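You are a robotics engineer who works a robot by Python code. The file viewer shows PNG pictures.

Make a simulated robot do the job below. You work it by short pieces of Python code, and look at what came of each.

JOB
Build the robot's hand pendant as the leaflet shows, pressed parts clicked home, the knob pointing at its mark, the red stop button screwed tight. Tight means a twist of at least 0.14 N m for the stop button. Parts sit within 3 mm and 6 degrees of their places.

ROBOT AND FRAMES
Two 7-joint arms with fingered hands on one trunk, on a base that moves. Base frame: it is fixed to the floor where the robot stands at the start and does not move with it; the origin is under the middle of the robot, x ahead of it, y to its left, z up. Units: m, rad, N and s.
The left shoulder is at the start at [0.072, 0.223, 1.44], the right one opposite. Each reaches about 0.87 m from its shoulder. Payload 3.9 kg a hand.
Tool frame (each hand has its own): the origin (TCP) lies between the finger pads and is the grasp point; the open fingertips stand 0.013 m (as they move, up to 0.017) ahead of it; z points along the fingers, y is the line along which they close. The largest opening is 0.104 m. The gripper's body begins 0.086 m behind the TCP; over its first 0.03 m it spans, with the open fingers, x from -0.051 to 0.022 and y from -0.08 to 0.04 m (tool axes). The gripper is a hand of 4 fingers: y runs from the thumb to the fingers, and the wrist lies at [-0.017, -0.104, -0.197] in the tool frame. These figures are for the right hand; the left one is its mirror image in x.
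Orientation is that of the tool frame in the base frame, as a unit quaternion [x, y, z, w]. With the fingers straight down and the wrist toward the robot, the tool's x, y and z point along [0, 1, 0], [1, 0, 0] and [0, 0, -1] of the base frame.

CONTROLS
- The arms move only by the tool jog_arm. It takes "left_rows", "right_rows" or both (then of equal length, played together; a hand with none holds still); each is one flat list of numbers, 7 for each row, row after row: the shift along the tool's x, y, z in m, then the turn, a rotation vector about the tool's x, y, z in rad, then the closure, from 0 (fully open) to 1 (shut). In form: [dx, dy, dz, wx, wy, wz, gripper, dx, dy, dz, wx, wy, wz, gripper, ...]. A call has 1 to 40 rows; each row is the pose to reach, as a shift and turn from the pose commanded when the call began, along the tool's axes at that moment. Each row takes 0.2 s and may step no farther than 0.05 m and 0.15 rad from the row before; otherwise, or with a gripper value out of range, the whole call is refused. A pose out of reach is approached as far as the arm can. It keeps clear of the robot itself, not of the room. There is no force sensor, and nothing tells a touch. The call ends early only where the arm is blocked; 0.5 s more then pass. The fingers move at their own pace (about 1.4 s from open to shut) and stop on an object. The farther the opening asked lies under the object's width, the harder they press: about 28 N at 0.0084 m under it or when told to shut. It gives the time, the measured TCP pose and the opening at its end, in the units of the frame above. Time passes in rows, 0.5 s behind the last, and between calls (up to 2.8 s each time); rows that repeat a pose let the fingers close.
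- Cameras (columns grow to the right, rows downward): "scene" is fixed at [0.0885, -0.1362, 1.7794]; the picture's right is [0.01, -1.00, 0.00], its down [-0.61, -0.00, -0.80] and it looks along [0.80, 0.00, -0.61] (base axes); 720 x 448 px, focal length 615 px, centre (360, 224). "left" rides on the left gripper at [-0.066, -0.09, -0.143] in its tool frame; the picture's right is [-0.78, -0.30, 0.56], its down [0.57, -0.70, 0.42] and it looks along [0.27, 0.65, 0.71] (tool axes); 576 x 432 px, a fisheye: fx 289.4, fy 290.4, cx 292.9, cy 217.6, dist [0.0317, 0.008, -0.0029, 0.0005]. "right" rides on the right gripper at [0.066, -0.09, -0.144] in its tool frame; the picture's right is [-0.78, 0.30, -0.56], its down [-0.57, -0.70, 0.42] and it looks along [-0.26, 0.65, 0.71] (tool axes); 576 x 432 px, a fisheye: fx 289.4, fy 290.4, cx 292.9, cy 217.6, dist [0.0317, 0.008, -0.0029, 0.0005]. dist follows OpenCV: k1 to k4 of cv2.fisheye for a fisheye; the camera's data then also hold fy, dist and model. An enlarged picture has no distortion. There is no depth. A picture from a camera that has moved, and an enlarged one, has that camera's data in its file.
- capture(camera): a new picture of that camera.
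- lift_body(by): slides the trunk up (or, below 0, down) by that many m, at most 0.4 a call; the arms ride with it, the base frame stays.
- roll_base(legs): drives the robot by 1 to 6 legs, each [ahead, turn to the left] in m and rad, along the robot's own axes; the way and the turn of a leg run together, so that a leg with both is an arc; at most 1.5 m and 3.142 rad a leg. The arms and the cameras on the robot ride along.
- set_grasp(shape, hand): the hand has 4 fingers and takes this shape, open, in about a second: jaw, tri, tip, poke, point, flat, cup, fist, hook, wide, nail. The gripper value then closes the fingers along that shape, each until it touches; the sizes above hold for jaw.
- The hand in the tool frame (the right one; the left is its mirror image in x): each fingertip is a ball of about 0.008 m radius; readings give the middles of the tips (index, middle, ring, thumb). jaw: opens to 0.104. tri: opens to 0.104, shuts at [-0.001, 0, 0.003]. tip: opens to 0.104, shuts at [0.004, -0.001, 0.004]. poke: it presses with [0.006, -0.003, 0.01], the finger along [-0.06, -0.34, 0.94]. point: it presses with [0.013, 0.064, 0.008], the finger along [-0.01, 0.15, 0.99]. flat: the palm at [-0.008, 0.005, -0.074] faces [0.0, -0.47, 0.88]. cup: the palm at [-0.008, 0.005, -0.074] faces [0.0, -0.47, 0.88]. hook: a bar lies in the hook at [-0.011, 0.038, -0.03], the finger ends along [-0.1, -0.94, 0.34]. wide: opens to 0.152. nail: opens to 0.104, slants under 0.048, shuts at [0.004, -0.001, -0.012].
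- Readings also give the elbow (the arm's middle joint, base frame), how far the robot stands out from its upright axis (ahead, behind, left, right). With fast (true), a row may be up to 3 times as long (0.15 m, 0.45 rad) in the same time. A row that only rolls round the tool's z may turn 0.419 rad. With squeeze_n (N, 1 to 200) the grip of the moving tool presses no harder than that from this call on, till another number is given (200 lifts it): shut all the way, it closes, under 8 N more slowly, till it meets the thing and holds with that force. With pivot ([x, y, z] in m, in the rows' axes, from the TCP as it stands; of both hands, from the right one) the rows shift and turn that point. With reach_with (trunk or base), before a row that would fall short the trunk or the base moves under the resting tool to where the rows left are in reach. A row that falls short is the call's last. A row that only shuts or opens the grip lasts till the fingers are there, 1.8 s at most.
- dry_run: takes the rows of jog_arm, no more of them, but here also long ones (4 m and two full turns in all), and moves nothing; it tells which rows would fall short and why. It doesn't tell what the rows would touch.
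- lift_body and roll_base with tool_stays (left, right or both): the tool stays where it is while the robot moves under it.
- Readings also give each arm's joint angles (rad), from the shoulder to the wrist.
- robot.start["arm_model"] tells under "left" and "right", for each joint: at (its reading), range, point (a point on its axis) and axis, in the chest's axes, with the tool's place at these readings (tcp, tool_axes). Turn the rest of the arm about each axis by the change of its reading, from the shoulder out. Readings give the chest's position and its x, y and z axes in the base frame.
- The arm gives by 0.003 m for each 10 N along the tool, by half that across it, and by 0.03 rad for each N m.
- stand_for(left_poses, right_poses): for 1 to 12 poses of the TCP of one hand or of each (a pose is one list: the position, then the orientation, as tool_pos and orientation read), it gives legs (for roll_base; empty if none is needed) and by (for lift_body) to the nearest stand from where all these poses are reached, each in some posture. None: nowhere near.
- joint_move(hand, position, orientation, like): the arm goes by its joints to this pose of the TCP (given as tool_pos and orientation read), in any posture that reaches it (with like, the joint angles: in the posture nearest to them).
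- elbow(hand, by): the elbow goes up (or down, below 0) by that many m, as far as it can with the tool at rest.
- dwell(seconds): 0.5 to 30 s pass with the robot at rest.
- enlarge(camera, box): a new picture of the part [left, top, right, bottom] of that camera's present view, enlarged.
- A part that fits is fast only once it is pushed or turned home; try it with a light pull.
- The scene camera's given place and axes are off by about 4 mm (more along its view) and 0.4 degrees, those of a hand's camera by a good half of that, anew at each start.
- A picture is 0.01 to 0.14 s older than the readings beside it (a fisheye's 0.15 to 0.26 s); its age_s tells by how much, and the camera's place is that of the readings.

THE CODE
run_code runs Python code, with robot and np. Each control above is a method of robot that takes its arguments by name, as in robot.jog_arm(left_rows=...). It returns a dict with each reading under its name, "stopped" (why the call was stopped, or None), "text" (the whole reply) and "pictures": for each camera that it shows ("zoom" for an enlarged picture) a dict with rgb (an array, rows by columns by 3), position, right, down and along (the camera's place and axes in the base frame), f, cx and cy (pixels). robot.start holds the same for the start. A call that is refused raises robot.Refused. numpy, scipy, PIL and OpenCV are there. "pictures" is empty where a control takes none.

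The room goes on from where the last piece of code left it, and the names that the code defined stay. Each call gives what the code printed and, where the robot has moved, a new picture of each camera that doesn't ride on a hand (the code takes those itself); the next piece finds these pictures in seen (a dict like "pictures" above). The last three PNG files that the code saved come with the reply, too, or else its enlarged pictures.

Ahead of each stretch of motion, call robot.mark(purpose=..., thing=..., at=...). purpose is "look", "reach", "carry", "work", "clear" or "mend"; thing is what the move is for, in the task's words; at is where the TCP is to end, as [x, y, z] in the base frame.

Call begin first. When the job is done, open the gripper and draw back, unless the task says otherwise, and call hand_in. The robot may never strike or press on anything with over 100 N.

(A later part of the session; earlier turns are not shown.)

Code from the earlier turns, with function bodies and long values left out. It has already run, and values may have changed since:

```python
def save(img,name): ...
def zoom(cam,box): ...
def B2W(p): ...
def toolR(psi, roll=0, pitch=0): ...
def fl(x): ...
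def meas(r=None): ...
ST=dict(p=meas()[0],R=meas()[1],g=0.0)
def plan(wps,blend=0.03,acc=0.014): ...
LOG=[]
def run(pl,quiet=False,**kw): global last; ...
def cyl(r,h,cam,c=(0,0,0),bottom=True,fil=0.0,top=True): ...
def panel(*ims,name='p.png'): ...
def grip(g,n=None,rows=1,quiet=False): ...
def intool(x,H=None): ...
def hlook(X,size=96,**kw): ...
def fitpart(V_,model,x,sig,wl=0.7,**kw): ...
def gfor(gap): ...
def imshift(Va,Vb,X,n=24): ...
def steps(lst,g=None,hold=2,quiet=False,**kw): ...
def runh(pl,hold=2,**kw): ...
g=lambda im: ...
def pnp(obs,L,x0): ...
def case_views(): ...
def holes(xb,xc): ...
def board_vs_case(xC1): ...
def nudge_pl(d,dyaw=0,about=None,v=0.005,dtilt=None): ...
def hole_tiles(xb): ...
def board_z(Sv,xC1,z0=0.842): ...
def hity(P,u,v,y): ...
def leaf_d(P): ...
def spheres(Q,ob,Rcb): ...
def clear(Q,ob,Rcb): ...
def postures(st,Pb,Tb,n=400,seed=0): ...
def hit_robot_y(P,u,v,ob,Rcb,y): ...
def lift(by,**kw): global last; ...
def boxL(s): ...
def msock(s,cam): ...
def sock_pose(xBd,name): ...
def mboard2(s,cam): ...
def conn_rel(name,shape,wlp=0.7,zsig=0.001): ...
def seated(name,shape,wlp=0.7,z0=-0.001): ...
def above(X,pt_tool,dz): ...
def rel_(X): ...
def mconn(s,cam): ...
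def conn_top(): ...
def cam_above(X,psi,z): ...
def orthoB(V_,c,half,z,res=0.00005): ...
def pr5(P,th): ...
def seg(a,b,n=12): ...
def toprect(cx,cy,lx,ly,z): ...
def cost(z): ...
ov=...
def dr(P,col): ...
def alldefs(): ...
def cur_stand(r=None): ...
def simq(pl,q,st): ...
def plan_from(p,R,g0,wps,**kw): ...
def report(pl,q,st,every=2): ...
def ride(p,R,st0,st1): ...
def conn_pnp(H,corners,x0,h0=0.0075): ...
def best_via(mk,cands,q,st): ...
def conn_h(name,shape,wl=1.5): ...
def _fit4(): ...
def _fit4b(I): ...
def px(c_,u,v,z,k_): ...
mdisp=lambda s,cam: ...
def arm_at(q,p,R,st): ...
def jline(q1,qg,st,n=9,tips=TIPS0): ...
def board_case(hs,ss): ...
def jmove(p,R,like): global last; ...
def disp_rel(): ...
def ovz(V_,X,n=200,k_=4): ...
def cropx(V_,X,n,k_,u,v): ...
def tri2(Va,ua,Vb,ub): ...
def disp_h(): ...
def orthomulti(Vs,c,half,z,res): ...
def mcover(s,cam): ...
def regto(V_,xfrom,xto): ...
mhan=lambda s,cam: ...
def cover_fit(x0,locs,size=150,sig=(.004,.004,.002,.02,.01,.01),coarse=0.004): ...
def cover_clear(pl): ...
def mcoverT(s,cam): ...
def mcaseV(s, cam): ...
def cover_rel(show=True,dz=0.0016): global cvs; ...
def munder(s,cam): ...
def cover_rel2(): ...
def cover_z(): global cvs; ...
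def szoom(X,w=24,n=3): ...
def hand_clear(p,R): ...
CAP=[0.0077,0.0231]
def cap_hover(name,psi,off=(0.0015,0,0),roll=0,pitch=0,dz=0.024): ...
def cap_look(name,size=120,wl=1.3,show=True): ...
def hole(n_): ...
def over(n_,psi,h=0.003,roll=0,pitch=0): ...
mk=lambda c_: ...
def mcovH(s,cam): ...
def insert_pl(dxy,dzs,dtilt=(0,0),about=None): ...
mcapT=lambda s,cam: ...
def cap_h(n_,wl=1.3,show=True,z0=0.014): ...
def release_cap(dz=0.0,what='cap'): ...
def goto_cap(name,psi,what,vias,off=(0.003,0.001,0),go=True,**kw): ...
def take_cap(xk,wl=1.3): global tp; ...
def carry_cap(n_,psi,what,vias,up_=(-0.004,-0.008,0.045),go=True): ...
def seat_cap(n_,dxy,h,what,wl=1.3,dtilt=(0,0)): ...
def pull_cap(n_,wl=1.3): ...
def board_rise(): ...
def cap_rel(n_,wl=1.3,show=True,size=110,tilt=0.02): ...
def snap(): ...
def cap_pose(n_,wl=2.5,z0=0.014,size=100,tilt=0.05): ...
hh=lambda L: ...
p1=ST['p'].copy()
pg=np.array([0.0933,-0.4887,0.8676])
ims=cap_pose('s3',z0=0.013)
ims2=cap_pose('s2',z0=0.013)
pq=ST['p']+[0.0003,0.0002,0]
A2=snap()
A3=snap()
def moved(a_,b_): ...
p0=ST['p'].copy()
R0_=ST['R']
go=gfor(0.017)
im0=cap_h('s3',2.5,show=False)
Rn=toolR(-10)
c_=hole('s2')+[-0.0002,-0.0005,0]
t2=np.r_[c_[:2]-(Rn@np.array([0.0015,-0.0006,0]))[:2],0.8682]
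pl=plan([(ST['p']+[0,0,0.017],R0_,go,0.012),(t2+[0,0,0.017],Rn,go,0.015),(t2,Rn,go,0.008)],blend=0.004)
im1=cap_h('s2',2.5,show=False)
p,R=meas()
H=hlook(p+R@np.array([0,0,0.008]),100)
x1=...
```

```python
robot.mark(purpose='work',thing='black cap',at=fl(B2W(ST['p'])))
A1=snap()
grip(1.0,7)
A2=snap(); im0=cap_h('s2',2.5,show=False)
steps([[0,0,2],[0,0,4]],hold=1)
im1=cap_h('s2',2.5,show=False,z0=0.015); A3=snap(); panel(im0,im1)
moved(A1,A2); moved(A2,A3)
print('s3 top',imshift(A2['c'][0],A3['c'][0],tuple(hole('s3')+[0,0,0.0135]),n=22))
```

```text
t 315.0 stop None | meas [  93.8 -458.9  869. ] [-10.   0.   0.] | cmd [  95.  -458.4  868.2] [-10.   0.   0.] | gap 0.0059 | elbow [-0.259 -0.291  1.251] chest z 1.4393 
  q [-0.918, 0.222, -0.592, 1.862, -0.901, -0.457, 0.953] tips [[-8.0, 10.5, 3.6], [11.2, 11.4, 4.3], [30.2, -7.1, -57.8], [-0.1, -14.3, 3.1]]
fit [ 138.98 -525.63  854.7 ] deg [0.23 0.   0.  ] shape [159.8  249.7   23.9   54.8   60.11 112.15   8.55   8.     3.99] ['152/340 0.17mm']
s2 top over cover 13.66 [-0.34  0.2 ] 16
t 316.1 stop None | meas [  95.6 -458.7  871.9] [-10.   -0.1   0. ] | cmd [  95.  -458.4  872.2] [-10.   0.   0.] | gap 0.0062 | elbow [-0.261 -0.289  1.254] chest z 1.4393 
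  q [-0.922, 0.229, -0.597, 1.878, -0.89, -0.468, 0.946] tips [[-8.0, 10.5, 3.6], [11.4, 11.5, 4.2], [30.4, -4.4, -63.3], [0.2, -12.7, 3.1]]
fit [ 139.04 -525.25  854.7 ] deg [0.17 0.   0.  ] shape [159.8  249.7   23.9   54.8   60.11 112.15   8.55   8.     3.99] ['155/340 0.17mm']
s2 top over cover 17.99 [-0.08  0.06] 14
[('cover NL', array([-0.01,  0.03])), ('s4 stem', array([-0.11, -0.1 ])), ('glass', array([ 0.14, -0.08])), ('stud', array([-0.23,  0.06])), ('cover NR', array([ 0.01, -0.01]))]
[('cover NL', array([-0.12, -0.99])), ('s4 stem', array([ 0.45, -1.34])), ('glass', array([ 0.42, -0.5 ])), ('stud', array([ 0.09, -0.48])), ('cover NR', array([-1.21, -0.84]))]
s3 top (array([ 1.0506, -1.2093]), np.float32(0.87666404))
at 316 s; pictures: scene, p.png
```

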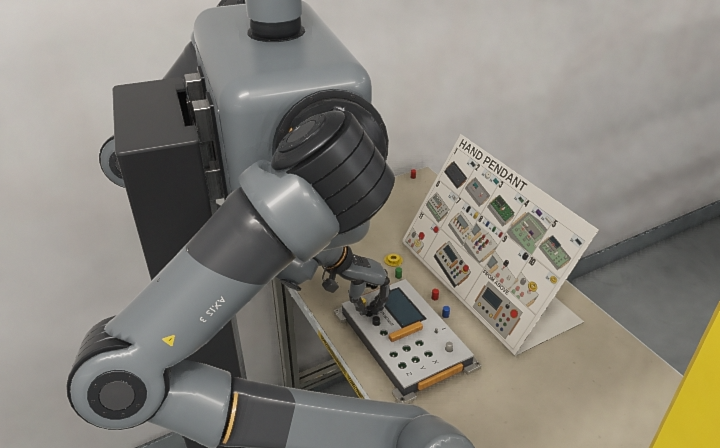

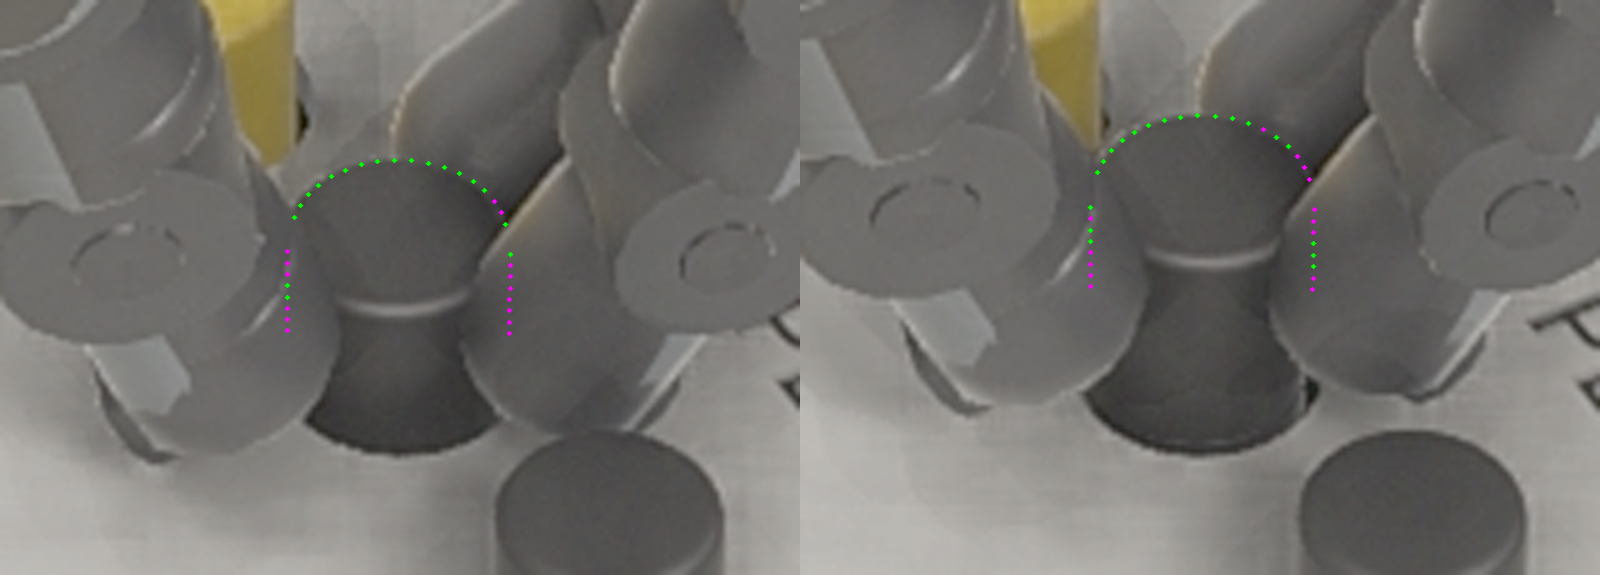

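```python
DD=alldefs()
print(type(DD), len(DD))
print(list(DD.keys()) if hasattr(DD,'keys') else None)
for n in ['goto_cap','cap_look','take_cap','carry_cap','cap_rel','seat_cap','pull_cap','release_cap','cap_h','cap_pose','insert_pl','over','cap_hover','snap','moved']:
    try: print(DD[n]); print()
    except Exception as e: print(n,e)
```

```text
ip', 'intool', 'addrel', 'tool_for', 'held_x', 'register', 'nudge', 'relfit', 'fitpart', 'sm_at', 'dry', 'gfor', 'descend_to', 'tipov', 'relround', 'imshift', 'steps', 'mboard', 'mcase', 'board_grasp', 'runh', 'up', 'nail_pose', 'board_views', 'fit_board', 'pnp', 'case_views', 'fit_case', 'regmany', 'holes', 'board_vs_case', 'nudge_pl', 'hole_tiles', 'board_z', 'hity', 'leaf_d', 'spheres', 'clear', 'postures', 'hit_robot_y', 'lift', 'boxL', 'msock', 'sock_pose', 'mboard2', 'conn_rel', 'seated', 'above', 'rel_', 'mconn', 'conn_top', 'cam_above', 'orthoB', 'pr5', 'toprect', 'cost', 'dr', 'alldefs', 'cur_stand', 'simq', 'plan_from', 'report', 'ride', 'conn_pnp', 'best_via', 'conn_h', '_fit4', '_fit4b', 'px', 'arm_at', 'jline', 'board_case', 'jmove', 'disp_rel', 'ovz', 'cropx', 'tri2', 'disp_h', 'orthomulti', 'mcover', 'regto', 'cover_fit', 'cover_clear', 'mcoverT', 'mcaseV', 'cover_rel', 'munder', 'cover_rel2', 'cover_z', 'szoom', 'hand_clear', 'cap_hover', 'cap_look', 'hole', 'over', 'mcovH', 'cap_rel', 'insert_pl', 'cap_h', 'release_cap', 'goto_cap', 'take_cap', 'carry_cap', 'seat_cap', 'pull_cap', 'board_rise', 'snap', 'cap_pose', 'moved']
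('code191', "def goto_cap(name,psi,what,vias,off=(0.003,0.001,0),go=True,**kw):\n    ph,Rh=cap_hover(name,psi,off,**kw); q=np.array(last['left_joint angles']); st=cur_stand()\n    pl=plan([(ST['p']+[0,0.002,0.028],ST['R'],gfor(0.022),0.025)]+[(v[:3],toolR(v[3]),GC,0.045) for v in vias]+[(ph+[0,-0.004,0.012],Rh,GC,0.04),(ph,Rh,GC,0.02)])\n    report(pl,q,st,0)\n    if go:\n        robot.mark(purpose='reach',thing=what,at=fl(B2W(ph-[0,0,0.024]))); runh(pl)\n    return pl\n")

('code182', "def cap_look(name,size=120,wl=1.3,show=True):\n    x0=PARTS[name].copy(); x0[2]=ZTR\n    H=hlook(x0[:3]+[0,0,0.012],size)\n    x=fitpart(H,mcap,x0,[.005,.005,0],wl=wl,coarse=0.006,rng_mm=(1.2,0.6,0.4))\n    xf=fitpart(fresh(H),mcap,x,[.005,.005,.004],wl=wl,coarse=0,rng_mm=(0.6,0.4))\n    print('in tool',(intool(np.r_[x[:2],ZTR+0.0185,0,0,0])[0]*1000).round(1))\n    if show: panel(H)\n    return x,H\n")

('code192', "def take_cap(xk,wl=1.3):\n    global tp\n    runh(descend_to(xk,(0.0013,0.0),ZTR+0.0225,v=0.008),hold=0,quiet=True)\n    grip(1.0,7)\n    H2=hlook(xk[:3]+[0,0,0.012],100); p,R=meas(); x0=np.r_[p+R@np.array([0.001,-0.0005,0]),0,0,0,CAP]; x0[2]=ZTR\n    x2=fitpart(H2,mcap,x0,[.003,.003,0,0,.05,.05],wl=wl,coarse=0.002,rng_mm=(1.2,0.8,0.4)); t_=intool(x2)[0]; print('closed',(t_*1000).round(1))\n    tp=np.r_[0.5*(t_[:2]+[0.001,-0.0006]),t_[2]]; return H2\n")

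('code192', "def carry_cap(n_,psi,what,vias,up_=(-0.004,-0.008,0.045),go=True):\n    pt,Rt=over(n_,psi,0.0035); q=np.array(last['left_joint angles']); st=cur_stand()\n    pl=plan([(ST['p']+up_,ST['R'],1,0.025)]+[(v[:3],toolR(v[3]),1,0.045) for v in vias]+[(pt+[0.001,0.002,0.024],Rt,1,0.04),(pt,Rt,1,0.012)])\n    report(pl,q,st,0)\n    if go:\n        robot.mark(purpose='carry',thing=what,at=fl(B2W(pt-[0,0,0.013]))); runh(pl,hold=2,squeeze_n=12)\n    return pl\n")

('code197', "def cap_rel(n_,wl=1.3,show=True,size=110,tilt=0.02):\n    xt=hole(n_); p,R=meas(); x0=np.r_[p+R@tp,0,0,0,CAP]\n    Hs=[hlook(x0[:3]+[0,0,0.006],size),hlook(x0[:3]+R@np.array([-0.04,-0.01,0.0]),150)]\n    Hr,T=regmany(Hs,mcover,xCv,(.003,.003,.0007,.004,.002,.002),wl=2.5,coarse=0.004,rng_mm=(1.0,0.6,0.4,0.3))\n    S=regmany([slook(xt)],mcover,xCv,(.001,.001,0,.002,0,0),wl=2.5,coarse=0.001)[0][0]\n    H=Hr[0]; x0=T(x0); x0[3:6]=0\n    # blank the hole's own outline, so that the fit cannot lock on it\n    def blank(V_):\n        Q=fresh(V_,wl=wl); gx,gy=grads(Q); m=np.ones(gx.shape[:2],np.float32)\n        u=proj(Q,circ(xt,COV[6],80)[0]); k_=Q['f']/((xt-Q['position'])@Q['along'])/1000\n        cv2.polylines(m,[np.round(u).astype(np.int32)],True,0,max(3,int(0.9*k_))); Q['gx']=gx*m[...,None]; Q['gy']=gy*m[...,None]; return Q\n    Qh,Qs=blank(H),blank(S)\n    b=fit([Qs],mcap,x0,[.003,.003,0,0,tilt,tilt,0,0],coarse=0.003,rng_mm=(0.8,0.5,0.4))\n    a=fit([Qh],mcap,b,[.003,.003,0,0,0.005,0.005,0,0],coarse=0.002,rng_mm=(0.8,0.5,0.4))\n    da=a[:3]-H['position']; db=b[:3]-S['position']; da/=da[2]; db/=db[2]\n    t=-((a-b)[:3]@(da-db))/((da-db)@(da-db))\n    print('prior',((x0[:3]-xt)*1000).round(2),'hand',((a[:3]-xt)*1000).round(2),'scene',((b[:3]-xt)*1000).round(2),'tilt',np.degrees(b[4:6]).round(1),'stereo',(((a[:3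]+b[:3]+t*(da+db))/2-xt)*1000).round(2),'base',round(np.linalg.norm(da-db),2))\n    if show: panel(ovz(Qh,x0[:3]+[0,0,0.006],300,2),ovz(Qs,x0[:3]+[0,0,0.008],130,5))\n    return (a[:3]-xt)*1000,(b[:3]-xt)*1000\n")

('code193', "def seat_cap(n_,dxy,h,what,wl=1.3,dtilt=(0,0)):\n    robot.mark(purpose='work',thing=what,at=fl(B2W(ST['p']-[0,0,(h+9.2)/1000])))\n    z1=-(h+9.2); dzs=[-0.25*h,-0.6*h,-h-1,-h-3.5,-h-6.5,z1,z1-2.2,z1-4.2]\n    runh(insert_pl(dxy,dzs,dtilt),hold=1)\n    print('deflection %.1f mm'%((meas()[0][2]-ST['p'][2])*1000)); return cap_h(n_,wl)\n")

('code194', "def pull_cap(n_,wl=1.3):\n    d=(meas()[0][2]-ST['p'][2])*1000\n    steps([[0,0,d],[0,0,d+3.2]],hold=1,quiet=True)\n    print('pull: deflection %.1f mm'%((meas()[0][2]-ST['p'][2])*1000)); return cap_h(n_,wl,z0=0.015)\n")

('code191', "def release_cap(dz=0.0,what='cap'):\n    robot.mark(purpose='clear',thing=what,at=fl(B2W(ST['p']+[0,0,0.03])))\n    p0=ST['p']+[0,0,dz/1000]; run([(p0,ST['R'],1),(p0,ST['R'],gfor(0.021))],quiet=True)\n")

('code188', "def cap_h(n_,wl=1.3,show=True,z0=0.014):\n    xt=hole(n_); S=regmany([slook(xt)],mcover,xCv,(.001,.001,0,.002,0,0),wl=2.5,coarse=0.001)[0][0]\n    m=lambda s,cam:cyl(s[0],0.011,cam,c=(0,0,-0.011),fil=0.001,bottom=False)\n    best=None\n    for z in(z0-0.002,z0,z0+0.002):\n        Q=fresh(S,wl=wl); x=fit([Q],m,np.r_[xt+[0,0,z],0,0,0,CAP],[.0002,.0002,.003,0,0,0,0,0],coarse=0,rng_mm=(1,0.6,0.4),verbose=False); n=Q['ov'][-1][1][:18].sum()\n        if best is None or n>best[0]: best=(n,x,Q)\n    n,x,Q=best; print(n_,'top over cover %.2f'%((x[2]-xt[2])*1000),((x[:2]-xt[:2])*1000).round(2),n)\n    im=ovz(Q,xt+[0,0,0.008],160,5)\n    if show: panel(im)\n    return im\n")

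('code206', "def cap_pose(n_,wl=2.5,z0=0.014,size=100,tilt=0.05):\n    xt=hole(n_); p,R=meas()\n    Hs=[hlook(xt+[0,0,0.007],size),hlook(p+R@np.array([-0.04,-0.01,0.02]),150)]\n    Hr,T=regmany(Hs,mcover,xCv,(.003,.003,.0007,.004,.002,.002),wl=2.5,coarse=0.004,rng_mm=(1.0,0.6,0.4,0.3))\n    S=regmany([slook(xt)],mcover,xCv,(.001,.001,0,.002,0,0),wl=2.5,coarse=0.001)[0][0]\n    m=lambda s,cam:cyl(s[0],0.012,cam,c=(0,0,-0.012),fil=0.001,bottom=False)\n    Q=[fresh(Hr[0],wl=wl),fresh(S,wl=wl)]\n    x=fit(Q,m,np.r_[xt+[0,0,z0],0,0,0,CAP],[.002,.002,.003,0,tilt,tilt,0,0],coarse=0,rng_mm=(1,0.6,0.4),verbose=False)\n    print(n_,'top rel. hole',((x[:3]-xt)*1000).round(2),'tilt',np.degrees(x[4:6]).round(1),[int(q['ov'][-1][1].sum()) for q in Q])\n    return [ovz(Q[0],xt+[0,0,0.007],330,2),ovz(Q[1],xt+[0,0,0.008],110,6)]\n")

('code187', "def insert_pl(dxy,dzs,dtilt=(0,0),about=None):\n    about=tp if about is None else about\n    p,R=ST['p'],ST['R']; Rr=Rot.from_rotvec(np.radians([dtilt[0],dtilt[1],0])).as_matrix(); c=p+R@about; base=c+Rr@(p-c)+np.r_[dxy,0]/1000\n    return [(base+[0,0,dz/1000],Rr@R,ST['g']) for dz in dzs]\n")

('code184', 'def over(n_,psi,h=0.003,roll=0,pitch=0):\n    R=toolR(psi,roll,pitch); return hole(n_)+OFF+[0,0,h]-R@tp,R\n')

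('code182', 'def cap_hover(name,psi,off=(0.0015,0,0),roll=0,pitch=0,dz=0.024):\n    R=toolR(psi,roll,pitch); X=PARTS[name][:3]+off; X[2]=ZTR+0.0185\n    return X-R@np.array([0.0012,0.0,0.004])+[0,0,dz],R\n')

('code204', "def snap():\n    return dict(c=case_views(),h1=hlook(hole('s1')+[0,0,0.008],90),h2=hlook(hole('s2')+[0,0,0.008],90),h3=hlook(hole('s4')+[0,0,0],90))\n")

('code209', "def moved(a_,b_): print([(n_,imshift(a_['c'][i],b_['c'][i],X_,n=n)[0].round(2)) for n_,i,X_,n in(('cover NL',0,(0.059,-0.402,0.8547),10),('s4 stem',0,tuple(hole('s4')+[0,0,-0.005]),6),('glass',0,(0.187,-0.521,0.8556),10),('stud',1,(0.185,-0.6155,0.87),14),('cover NR',1,(0.059,-0.650,0.854),10))])\n")
at 316 s; pictures: none, as the robot has not moved
```

```python
r=robot.capture(camera='scene'); from PIL import Image
Image.fromarray(r['pictures']['scene']['rgb']).resize((1440,896)).save('a.png')
r2=robot.capture(camera='left'); Image.fromarray(r2['pictures']['left']['rgb']).resize((1152,864)).save('b.png')
import os; print([f for f in os.listdir('.') if 'leaf' in f.lower()][:40])
```

```text
['leaf.png', 'leaf_again.png']
at 316 s; pictures: a.png, b.png
```

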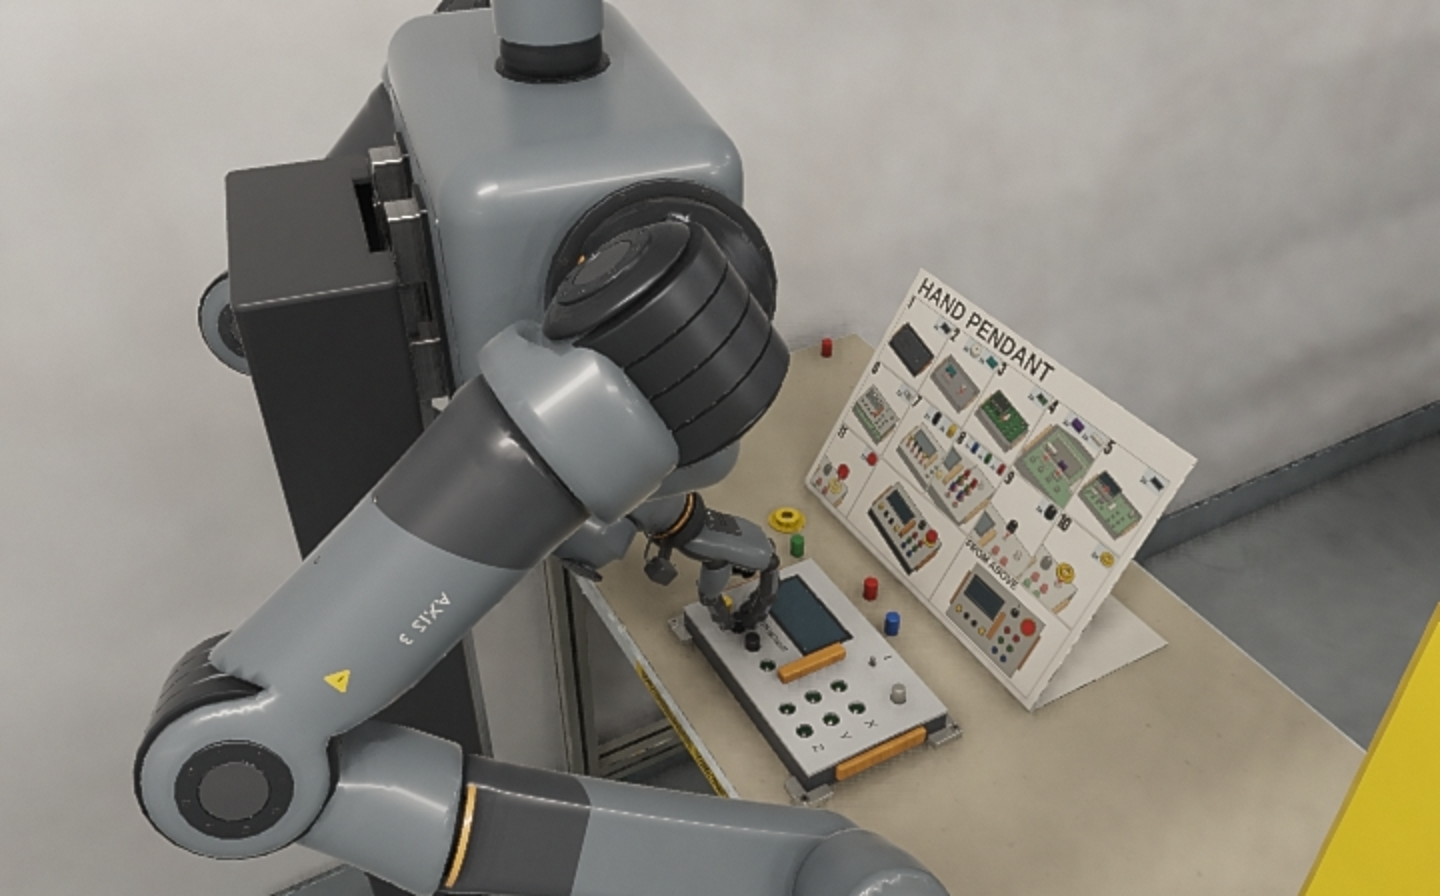

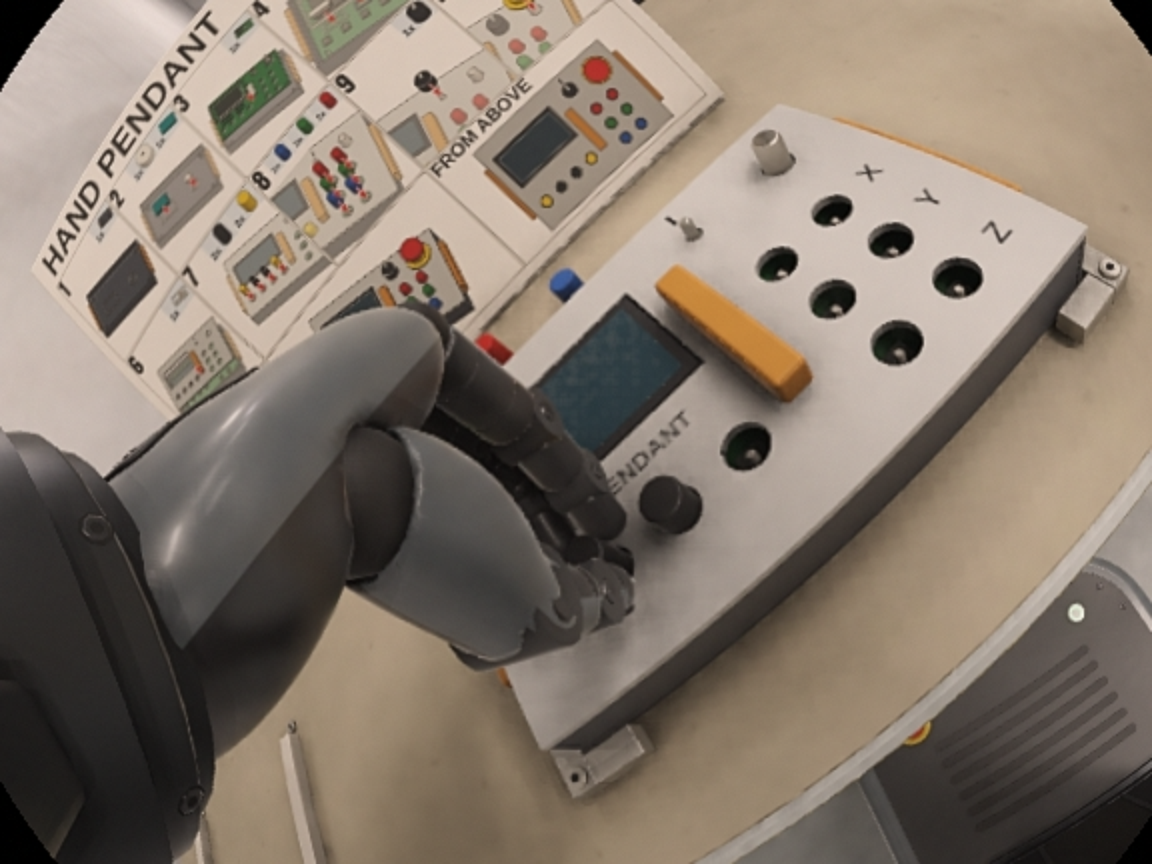

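View /workdir/runs/start0/leaf.png

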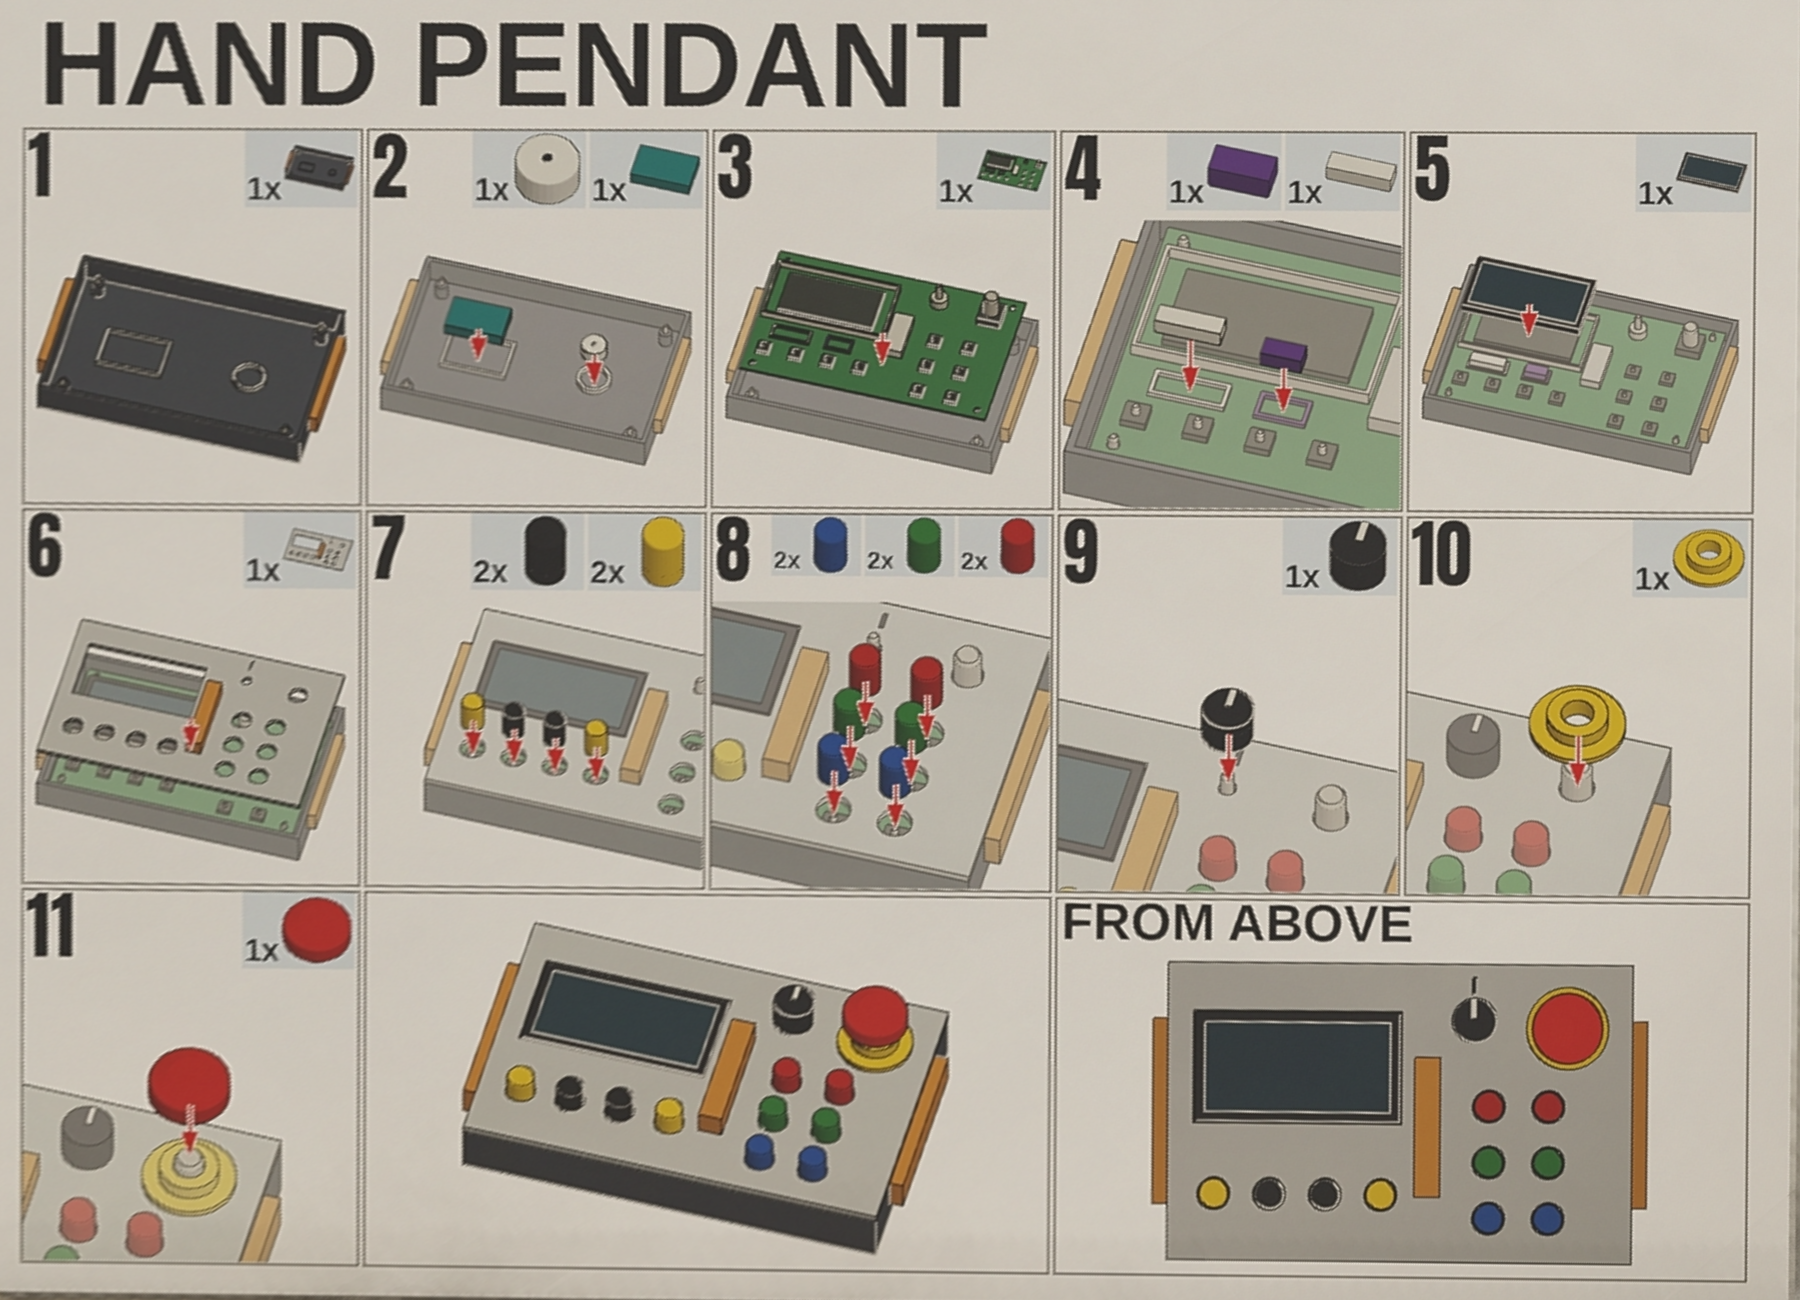

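```python
ims=[]
for b in ([100,80,190,170],[140,45,230,135],[190,0,300,110]):
    ims.append(zoom('left',b)['rgb'])
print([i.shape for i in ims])
panel(*ims)
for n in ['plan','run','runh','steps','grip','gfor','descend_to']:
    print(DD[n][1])
```

```text
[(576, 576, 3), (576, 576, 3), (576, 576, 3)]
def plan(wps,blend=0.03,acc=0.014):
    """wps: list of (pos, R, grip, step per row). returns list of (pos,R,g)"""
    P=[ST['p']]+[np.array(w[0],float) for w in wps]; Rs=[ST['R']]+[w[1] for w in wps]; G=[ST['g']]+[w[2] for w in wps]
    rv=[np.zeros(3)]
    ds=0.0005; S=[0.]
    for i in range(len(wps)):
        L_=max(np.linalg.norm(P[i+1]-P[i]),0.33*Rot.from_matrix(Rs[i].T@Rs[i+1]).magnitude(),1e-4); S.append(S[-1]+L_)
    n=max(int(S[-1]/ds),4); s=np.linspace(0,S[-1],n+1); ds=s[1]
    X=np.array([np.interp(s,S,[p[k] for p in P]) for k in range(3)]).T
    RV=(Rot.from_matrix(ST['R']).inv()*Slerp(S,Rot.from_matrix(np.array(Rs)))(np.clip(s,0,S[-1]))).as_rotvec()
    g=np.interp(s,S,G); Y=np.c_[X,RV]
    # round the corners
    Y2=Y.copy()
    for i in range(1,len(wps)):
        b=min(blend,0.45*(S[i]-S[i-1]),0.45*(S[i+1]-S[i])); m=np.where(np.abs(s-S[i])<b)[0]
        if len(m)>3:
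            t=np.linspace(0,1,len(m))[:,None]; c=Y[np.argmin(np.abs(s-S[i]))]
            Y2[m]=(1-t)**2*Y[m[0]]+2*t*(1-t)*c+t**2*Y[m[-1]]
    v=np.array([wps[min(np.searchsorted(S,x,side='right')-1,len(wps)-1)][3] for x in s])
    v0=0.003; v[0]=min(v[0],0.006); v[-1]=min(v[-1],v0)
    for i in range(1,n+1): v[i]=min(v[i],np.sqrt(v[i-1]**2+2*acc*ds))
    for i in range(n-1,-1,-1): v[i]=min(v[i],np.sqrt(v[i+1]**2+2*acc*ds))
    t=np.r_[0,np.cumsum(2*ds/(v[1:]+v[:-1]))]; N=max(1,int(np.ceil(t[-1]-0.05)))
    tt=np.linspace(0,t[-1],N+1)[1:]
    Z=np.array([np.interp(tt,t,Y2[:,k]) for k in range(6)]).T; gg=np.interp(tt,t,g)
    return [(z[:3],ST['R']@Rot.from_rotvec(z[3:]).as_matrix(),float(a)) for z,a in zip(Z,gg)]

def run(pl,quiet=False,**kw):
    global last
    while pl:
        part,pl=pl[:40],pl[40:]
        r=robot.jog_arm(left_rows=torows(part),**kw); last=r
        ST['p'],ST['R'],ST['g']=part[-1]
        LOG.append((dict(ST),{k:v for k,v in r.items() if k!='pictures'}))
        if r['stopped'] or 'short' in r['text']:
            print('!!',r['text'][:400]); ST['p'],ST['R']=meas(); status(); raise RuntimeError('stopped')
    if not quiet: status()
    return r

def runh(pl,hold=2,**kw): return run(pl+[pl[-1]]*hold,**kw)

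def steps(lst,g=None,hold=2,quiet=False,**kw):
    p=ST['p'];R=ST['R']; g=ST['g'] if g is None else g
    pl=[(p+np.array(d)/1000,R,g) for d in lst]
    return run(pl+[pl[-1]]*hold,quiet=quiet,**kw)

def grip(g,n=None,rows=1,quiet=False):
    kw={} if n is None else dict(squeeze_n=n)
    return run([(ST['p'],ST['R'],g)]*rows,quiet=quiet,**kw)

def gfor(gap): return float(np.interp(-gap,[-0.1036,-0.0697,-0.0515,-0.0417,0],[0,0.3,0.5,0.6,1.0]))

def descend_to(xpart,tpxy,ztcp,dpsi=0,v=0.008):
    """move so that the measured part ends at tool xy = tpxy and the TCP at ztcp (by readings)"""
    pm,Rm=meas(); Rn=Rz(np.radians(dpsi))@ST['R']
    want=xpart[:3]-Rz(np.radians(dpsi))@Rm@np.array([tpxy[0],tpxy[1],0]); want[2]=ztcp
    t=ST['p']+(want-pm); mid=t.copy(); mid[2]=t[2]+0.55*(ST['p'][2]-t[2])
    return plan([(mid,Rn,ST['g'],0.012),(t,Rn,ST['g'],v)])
at 316 s; pictures: p.png
```

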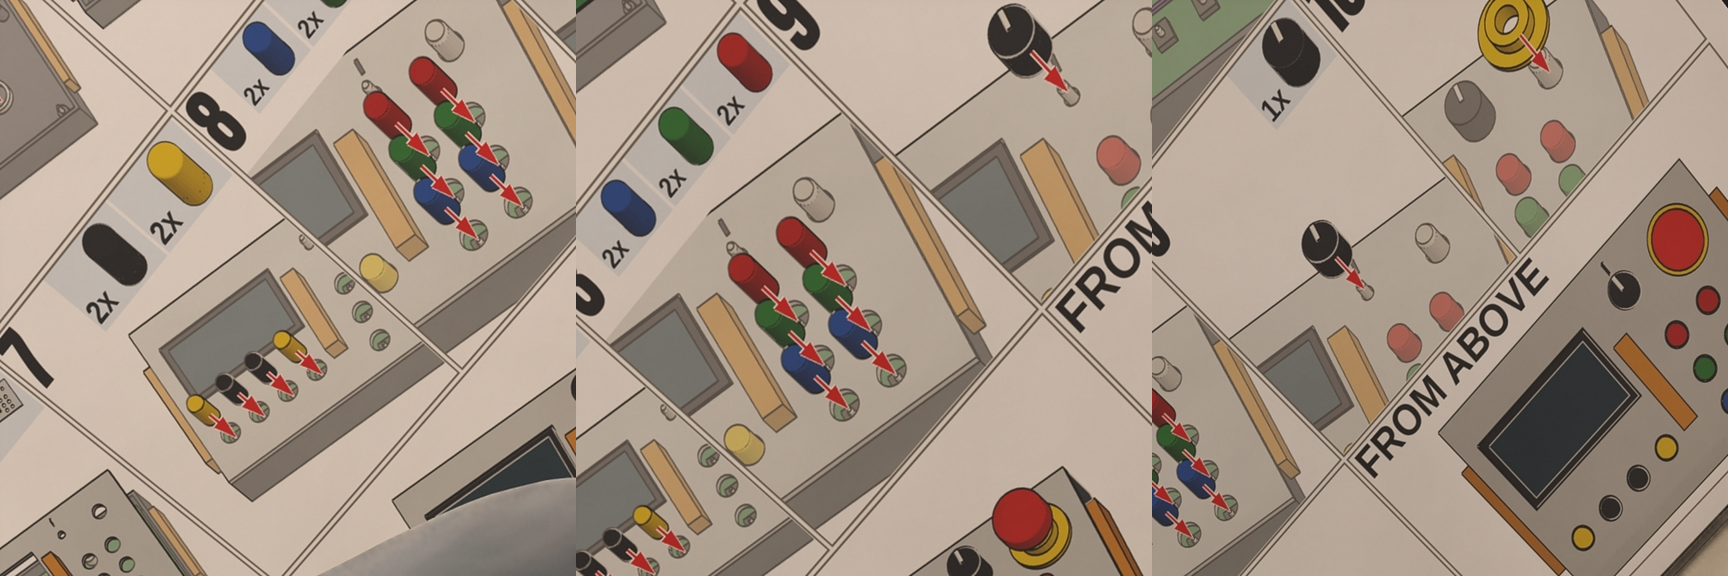

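```python
A0=snap()
robot.mark(purpose='work',thing='black cap',at=fl(B2W(ST['p']-[0,0,0.004])))
steps([[0,0,-2],[0,0,-4],[-0.3,0,-6.3],[-0.6,0.1,-8.3],[-0.8,0.1,-9.5]],hold=1,squeeze_n=14)
print('deflection %.1f mm'%((meas()[0][2]-ST['p'][2])*1000))
ims=cap_pose('s2'); panel(*ims)
A1=snap(); moved(A0,A1)
```

```text
t 317.5 stop None | meas [  95.3 -459.3  867.7] [-10.   -0.   -0.2] | cmd [  94.2 -458.3  862.7] [-10.   0.   0.] | gap 0.0062 | elbow [-0.262 -0.292  1.251] chest z 1.44 
  q [-0.918, 0.213, -0.588, 1.854, -0.911, -0.449, 0.956] tips [[-8.2, 9.2, 4.0], [10.8, 10.7, 4.5], [30.4, -4.4, -64.3], [0.2, -12.7, 3.1]]
deflection 5.0 mm
fit [ 139.34 -526.65  854.69] deg [0.1  0.09 0.17] shape [159.8  249.7   23.9   54.8   60.11 112.15   8.55   8.     3.99] ['14/340 0.09mm', '49/340 0.15mm']
fit [ 139.01 -525.36  854.7 ] deg [0.17 0.   0.  ] shape [159.8  249.7   23.9   54.8   60.11 112.15   8.55   8.     3.99] ['148/340 0.17mm']
s2 top rel. hole [ 0.33  0.19 12.78] tilt [1.5 1. ] [13, 25]
[('cover NL', array([0.11, 0.22])), ('s4 stem', array([0.29, 0.42])), ('glass', array([-0.04,  0.13])), ('stud', array([0.23, 0.33])), ('cover NR', array([0.07, 0.14]))]
at 318 s; pictures: scene, p.png
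```

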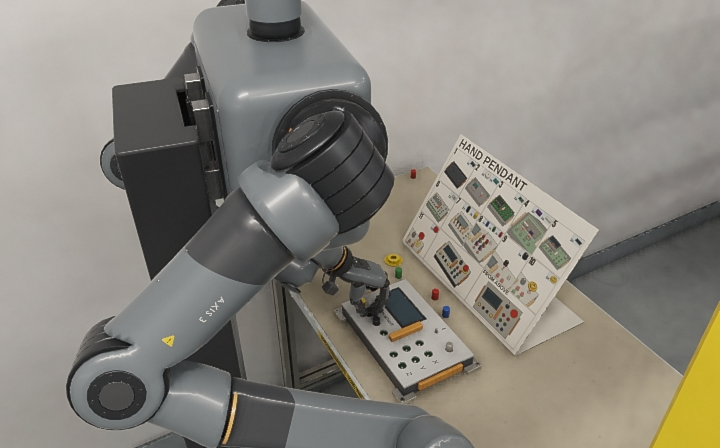

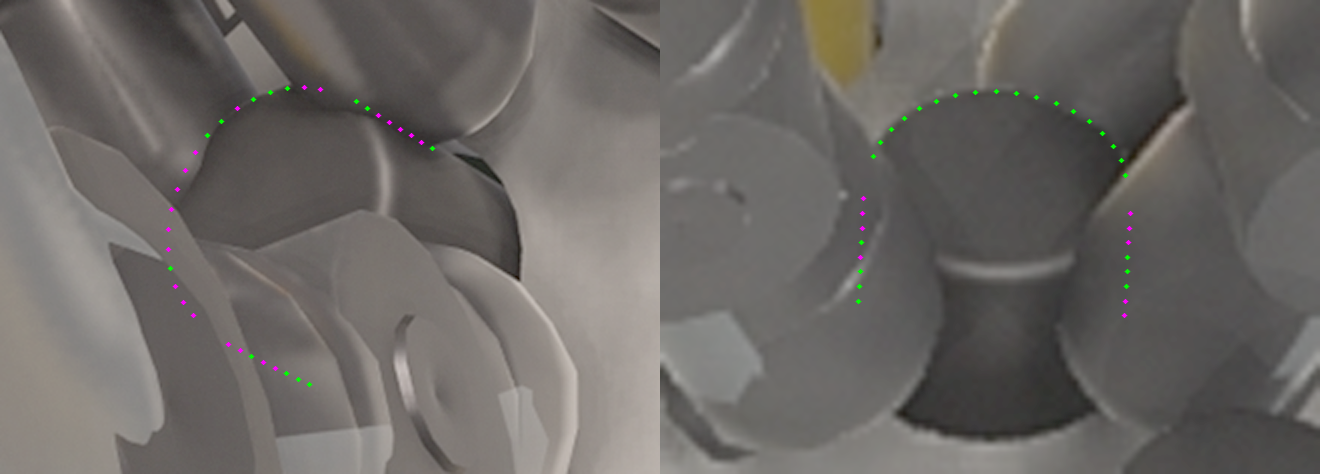

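```python
steps([[0.4,-0.05,2.6],[0.8,-0.1,5.0]],hold=1,squeeze_n=1)
i0=cap_h('s2',2.5,show=False,z0=0.013); B0=snap()
steps([[0,0,1.2],[0,0,2.4],[0,0,3.4]],hold=1)
print('deflection %.1f mm'%((meas()[0][2]-ST['p'][2])*1000))
i1=cap_h('s2',2.5,show=False,z0=0.015); B1=snap(); moved(B0,B1); panel(i0,i1)
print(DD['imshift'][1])
```

```text
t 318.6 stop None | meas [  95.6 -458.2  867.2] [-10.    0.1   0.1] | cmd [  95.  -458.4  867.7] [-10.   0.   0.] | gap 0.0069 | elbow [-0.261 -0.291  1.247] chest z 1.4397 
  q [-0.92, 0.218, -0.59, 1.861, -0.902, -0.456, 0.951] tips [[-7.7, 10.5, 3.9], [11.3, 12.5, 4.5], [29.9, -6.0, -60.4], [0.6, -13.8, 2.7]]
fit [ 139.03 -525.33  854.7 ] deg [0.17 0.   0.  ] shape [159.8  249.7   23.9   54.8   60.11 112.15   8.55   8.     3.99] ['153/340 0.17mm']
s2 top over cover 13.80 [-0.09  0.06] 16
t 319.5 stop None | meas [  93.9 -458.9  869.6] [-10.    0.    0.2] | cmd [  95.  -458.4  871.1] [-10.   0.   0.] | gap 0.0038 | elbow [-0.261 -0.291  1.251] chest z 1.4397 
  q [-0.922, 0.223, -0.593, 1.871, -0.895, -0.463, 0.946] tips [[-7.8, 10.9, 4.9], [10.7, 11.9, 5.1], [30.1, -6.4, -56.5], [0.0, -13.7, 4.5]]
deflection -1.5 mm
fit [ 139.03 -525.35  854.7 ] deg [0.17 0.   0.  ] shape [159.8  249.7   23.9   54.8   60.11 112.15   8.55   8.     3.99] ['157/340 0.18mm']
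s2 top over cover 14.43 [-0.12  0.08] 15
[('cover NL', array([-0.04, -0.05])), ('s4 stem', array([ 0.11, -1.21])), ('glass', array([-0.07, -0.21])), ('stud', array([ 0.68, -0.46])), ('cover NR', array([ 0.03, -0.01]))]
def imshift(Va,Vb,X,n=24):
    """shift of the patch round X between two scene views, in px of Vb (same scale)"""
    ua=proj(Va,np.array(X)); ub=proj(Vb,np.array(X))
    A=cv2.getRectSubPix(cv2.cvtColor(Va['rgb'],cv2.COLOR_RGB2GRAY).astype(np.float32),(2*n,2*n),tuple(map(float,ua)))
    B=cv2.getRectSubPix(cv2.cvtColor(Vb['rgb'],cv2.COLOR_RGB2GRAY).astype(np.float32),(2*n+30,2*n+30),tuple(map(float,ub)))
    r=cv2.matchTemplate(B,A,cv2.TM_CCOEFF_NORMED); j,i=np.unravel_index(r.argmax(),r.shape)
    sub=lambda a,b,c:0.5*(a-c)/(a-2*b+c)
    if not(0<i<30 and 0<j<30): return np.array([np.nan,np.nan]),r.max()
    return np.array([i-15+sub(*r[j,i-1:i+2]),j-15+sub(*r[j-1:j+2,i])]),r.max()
at 320 s; pictures: scene, p.png
```

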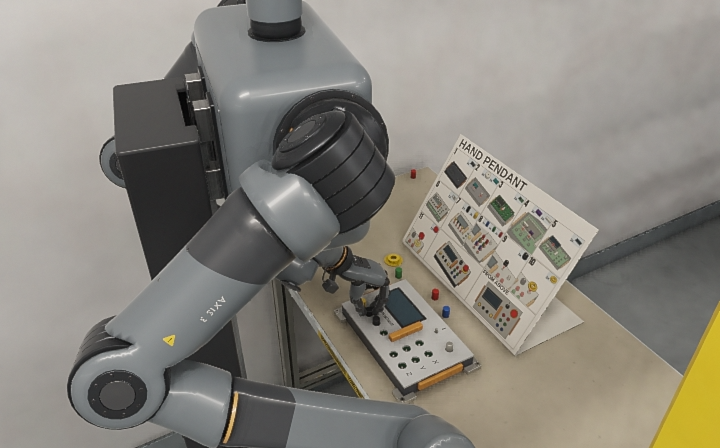

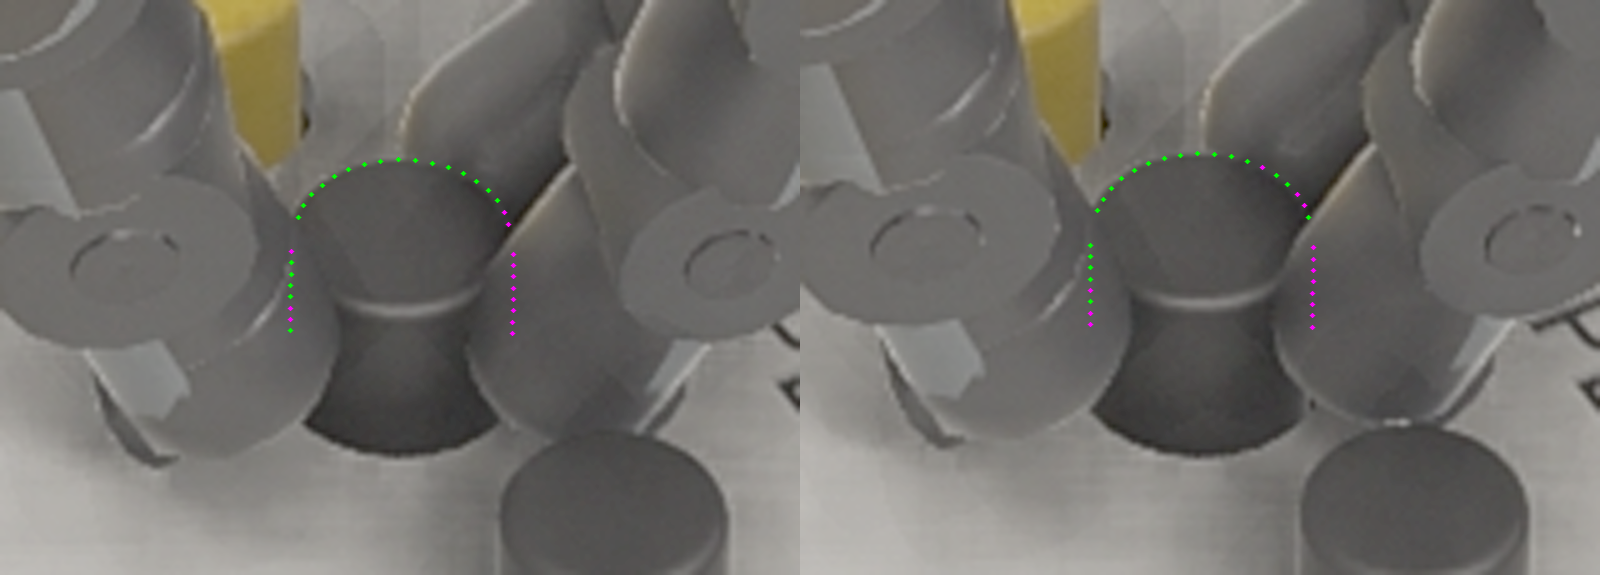

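```python
for st_,r_ in LOG[-48:]:
    p,R=meas(r_); print(r_['time_s'],'cmd',(st_['p']*1000).round(1),'g %.2f'%st_['g'],'meas z %.1f'%(p[2]*1000),'defl %.1f'%((p[2]-st_['p'][2])*1000),'gap',r_['left_finger_gap'])
```

```text
237.7 cmd [ 135.9 -541.9  872.2] g 1.00 meas z 872.2 defl -0.0 gap 0.0052
239.3 cmd [ 134.9 -543.1  872.6] g 1.00 meas z 873.0 defl 0.4 gap 0.0052
240.6 cmd [ 135.3 -543.3  866.1] g 1.00 meas z 867.0 defl 0.9 gap 0.0054
241.9 cmd [ 135.3 -543.3  856.6] g 1.00 meas z 867.1 defl 10.5 gap 0.0063
243.2 cmd [ 135.3 -543.3  870.1] g 1.00 meas z 868.1 defl -2.0 gap 0.006
244.8 cmd [ 135.3 -543.3  867.6] g 0.82 meas z 867.9 defl 0.3 gap 0.0202
247.3 cmd [ 276.7 -364.9  867.8] g 0.74 meas z 866.7 defl -1.1 gap 0.0274
248.3 cmd [ 276.7 -362.6  844.9] g 0.74 meas z 844.5 defl -0.4 gap 0.0274
249.6 cmd [ 276.7 -362.6  844.9] g 1.00 meas z 844.7 defl -0.2 gap 0.0086
253.4 cmd [  95.7 -428.5  879.5] g 1.00 meas z 880.0 defl 0.5 gap 0.0069
254.7 cmd [  93.1 -428.4  873.5] g 1.00 meas z 874.6 defl 1.1 gap 0.0069
256.0 cmd [  92.7 -428.4  864. ] g 1.00 meas z 868.1 defl 4.1 gap 0.0074
257.1 cmd [  93.5 -428.4  870.8] g 1.00 meas z 870.0 defl -0.8 gap 0.0071
258.6 cmd [  93.5 -428.4  869.5] g 0.80 meas z 870.4 defl 0.9 gap 0.0209
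262.3 cmd [389.  -26.2 867.8] g 0.74 meas z 868.5 defl 0.7 gap 0.0262
263.4 cmd [389.9 -25.9 843.1] g 0.74 meas z 843.4 defl 0.3 gap 0.0262
264.7 cmd [389.9 -25.9 843.1] g 1.00 meas z 843.6 defl 0.5 gap 0.0066
268.9 cmd [  96.  -458.7  878.9] g 1.00 meas z 879.3 defl 0.4 gap 0.0061
270.8 cmd [  94.3 -460.1  862.9] g 1.00 meas z 866.4 defl 3.5 gap 0.0062
271.5 cmd [  94.3 -460.1  869.6] g 1.00 meas z 869.4 defl -0.2 gap 0.0058
273.1 cmd [  94.3 -460.1  868. ] g 0.80 meas z 868.9 defl 0.9 gap 0.0202
276.4 cmd [100.2 -14.7 867.8] g 0.74 meas z 867.3 defl -0.5 gap 0.0256
277.5 cmd [100.7 -14.9 844.3] g 0.74 meas z 843.0 defl -1.3 gap 0.0256
278.8 cmd [100.7 -14.9 844.3] g 1.00 meas z 843.1 defl -1.2 gap 0.0078
282.7 cmd [  94.1 -488.2  878.6] g 1.00 meas z 878.1 defl -0.5 gap 0.0058
284.7 cmd [  93.5 -490.   863. ] g 1.00 meas z 867.4 defl 4.4 gap 0.0064
285.4 cmd [  93.5 -490.   870.6] g 1.00 meas z 870.4 defl -0.2 gap 0.0057
286.7 cmd [  92.9 -488.7  861.1] g 1.00 meas z 867.6 defl 6.5 gap 0.0064
289.0 cmd [  93.3 -488.7  871.3] g 1.00 meas z 871.6 defl 0.3 gap 0.0043
289.9 cmd [  93.3 -488.7  864.3] g 1.00 meas z 868.5 defl 4.2 gap 0.0047
291.5 cmd [  93.3 -488.7  871.7] g 1.00 meas z 872.8 defl 1.1 gap 0.0056
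292.8 cmd [  93.3 -488.7  861.2] g 1.00 meas z 867.9 defl 6.7 gap 0.0046
294.6 cmd [  93.3 -488.7  871.1] g 1.00 meas z 872.4 defl 1.3 gap 0.004
296.2 cmd [  93.3 -488.7  867.6] g 0.85 meas z 866.8 defl -0.8 gap 0.016
297.1 cmd [  93.3 -488.7  867.6] g 1.00 meas z 866.8 defl -0.8 gap 0.0081
298.0 cmd [  93.3 -488.7  871.6] g 1.00 meas z 871.4 defl -0.2 gap 0.0066
301.6 cmd [  95.6 -484.1  885.6] g 1.00 meas z 885.8 defl 0.2 gap 0.0
303.7 cmd [  89.  -482.4  868.6] g 1.00 meas z 878.1 defl 9.5 gap 0.0
306.3 cmd [  93.3 -488.7  884. ] g 0.83 meas z 882.5 defl -1.5 gap 0.0175
308.3 cmd [  93.6 -488.5  868. ] g 1.00 meas z 868.1 defl 0.1 gap 0.0065
309.3 cmd [  93.6 -488.5  871.6] g 1.00 meas z 872.2 defl 0.6 gap 0.0061
311.8 cmd [  93.1 -488.5  867.6] g 0.84 meas z 866.3 defl -1.3 gap 0.0195
313.7 cmd [  95.  -458.4  868.2] g 0.84 meas z 868.9 defl 0.7 gap 0.0172
315.0 cmd [  95.  -458.4  868.2] g 1.00 meas z 869.0 defl 0.8 gap 0.0059
316.1 cmd [  95.  -458.4  872.2] g 1.00 meas z 871.9 defl -0.3 gap 0.0062
317.5 cmd [  94.2 -458.3  862.7] g 1.00 meas z 867.7 defl 5.0 gap 0.0062
318.6 cmd [  95.  -458.4  867.7] g 1.00 meas z 867.2 defl -0.5 gap 0.0069
319.5 cmd [  95.  -458.4  871.1] g 1.00 meas z 869.6 defl -1.5 gap 0.0038
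at 320 s; pictures: none, as the robot has not moved
```

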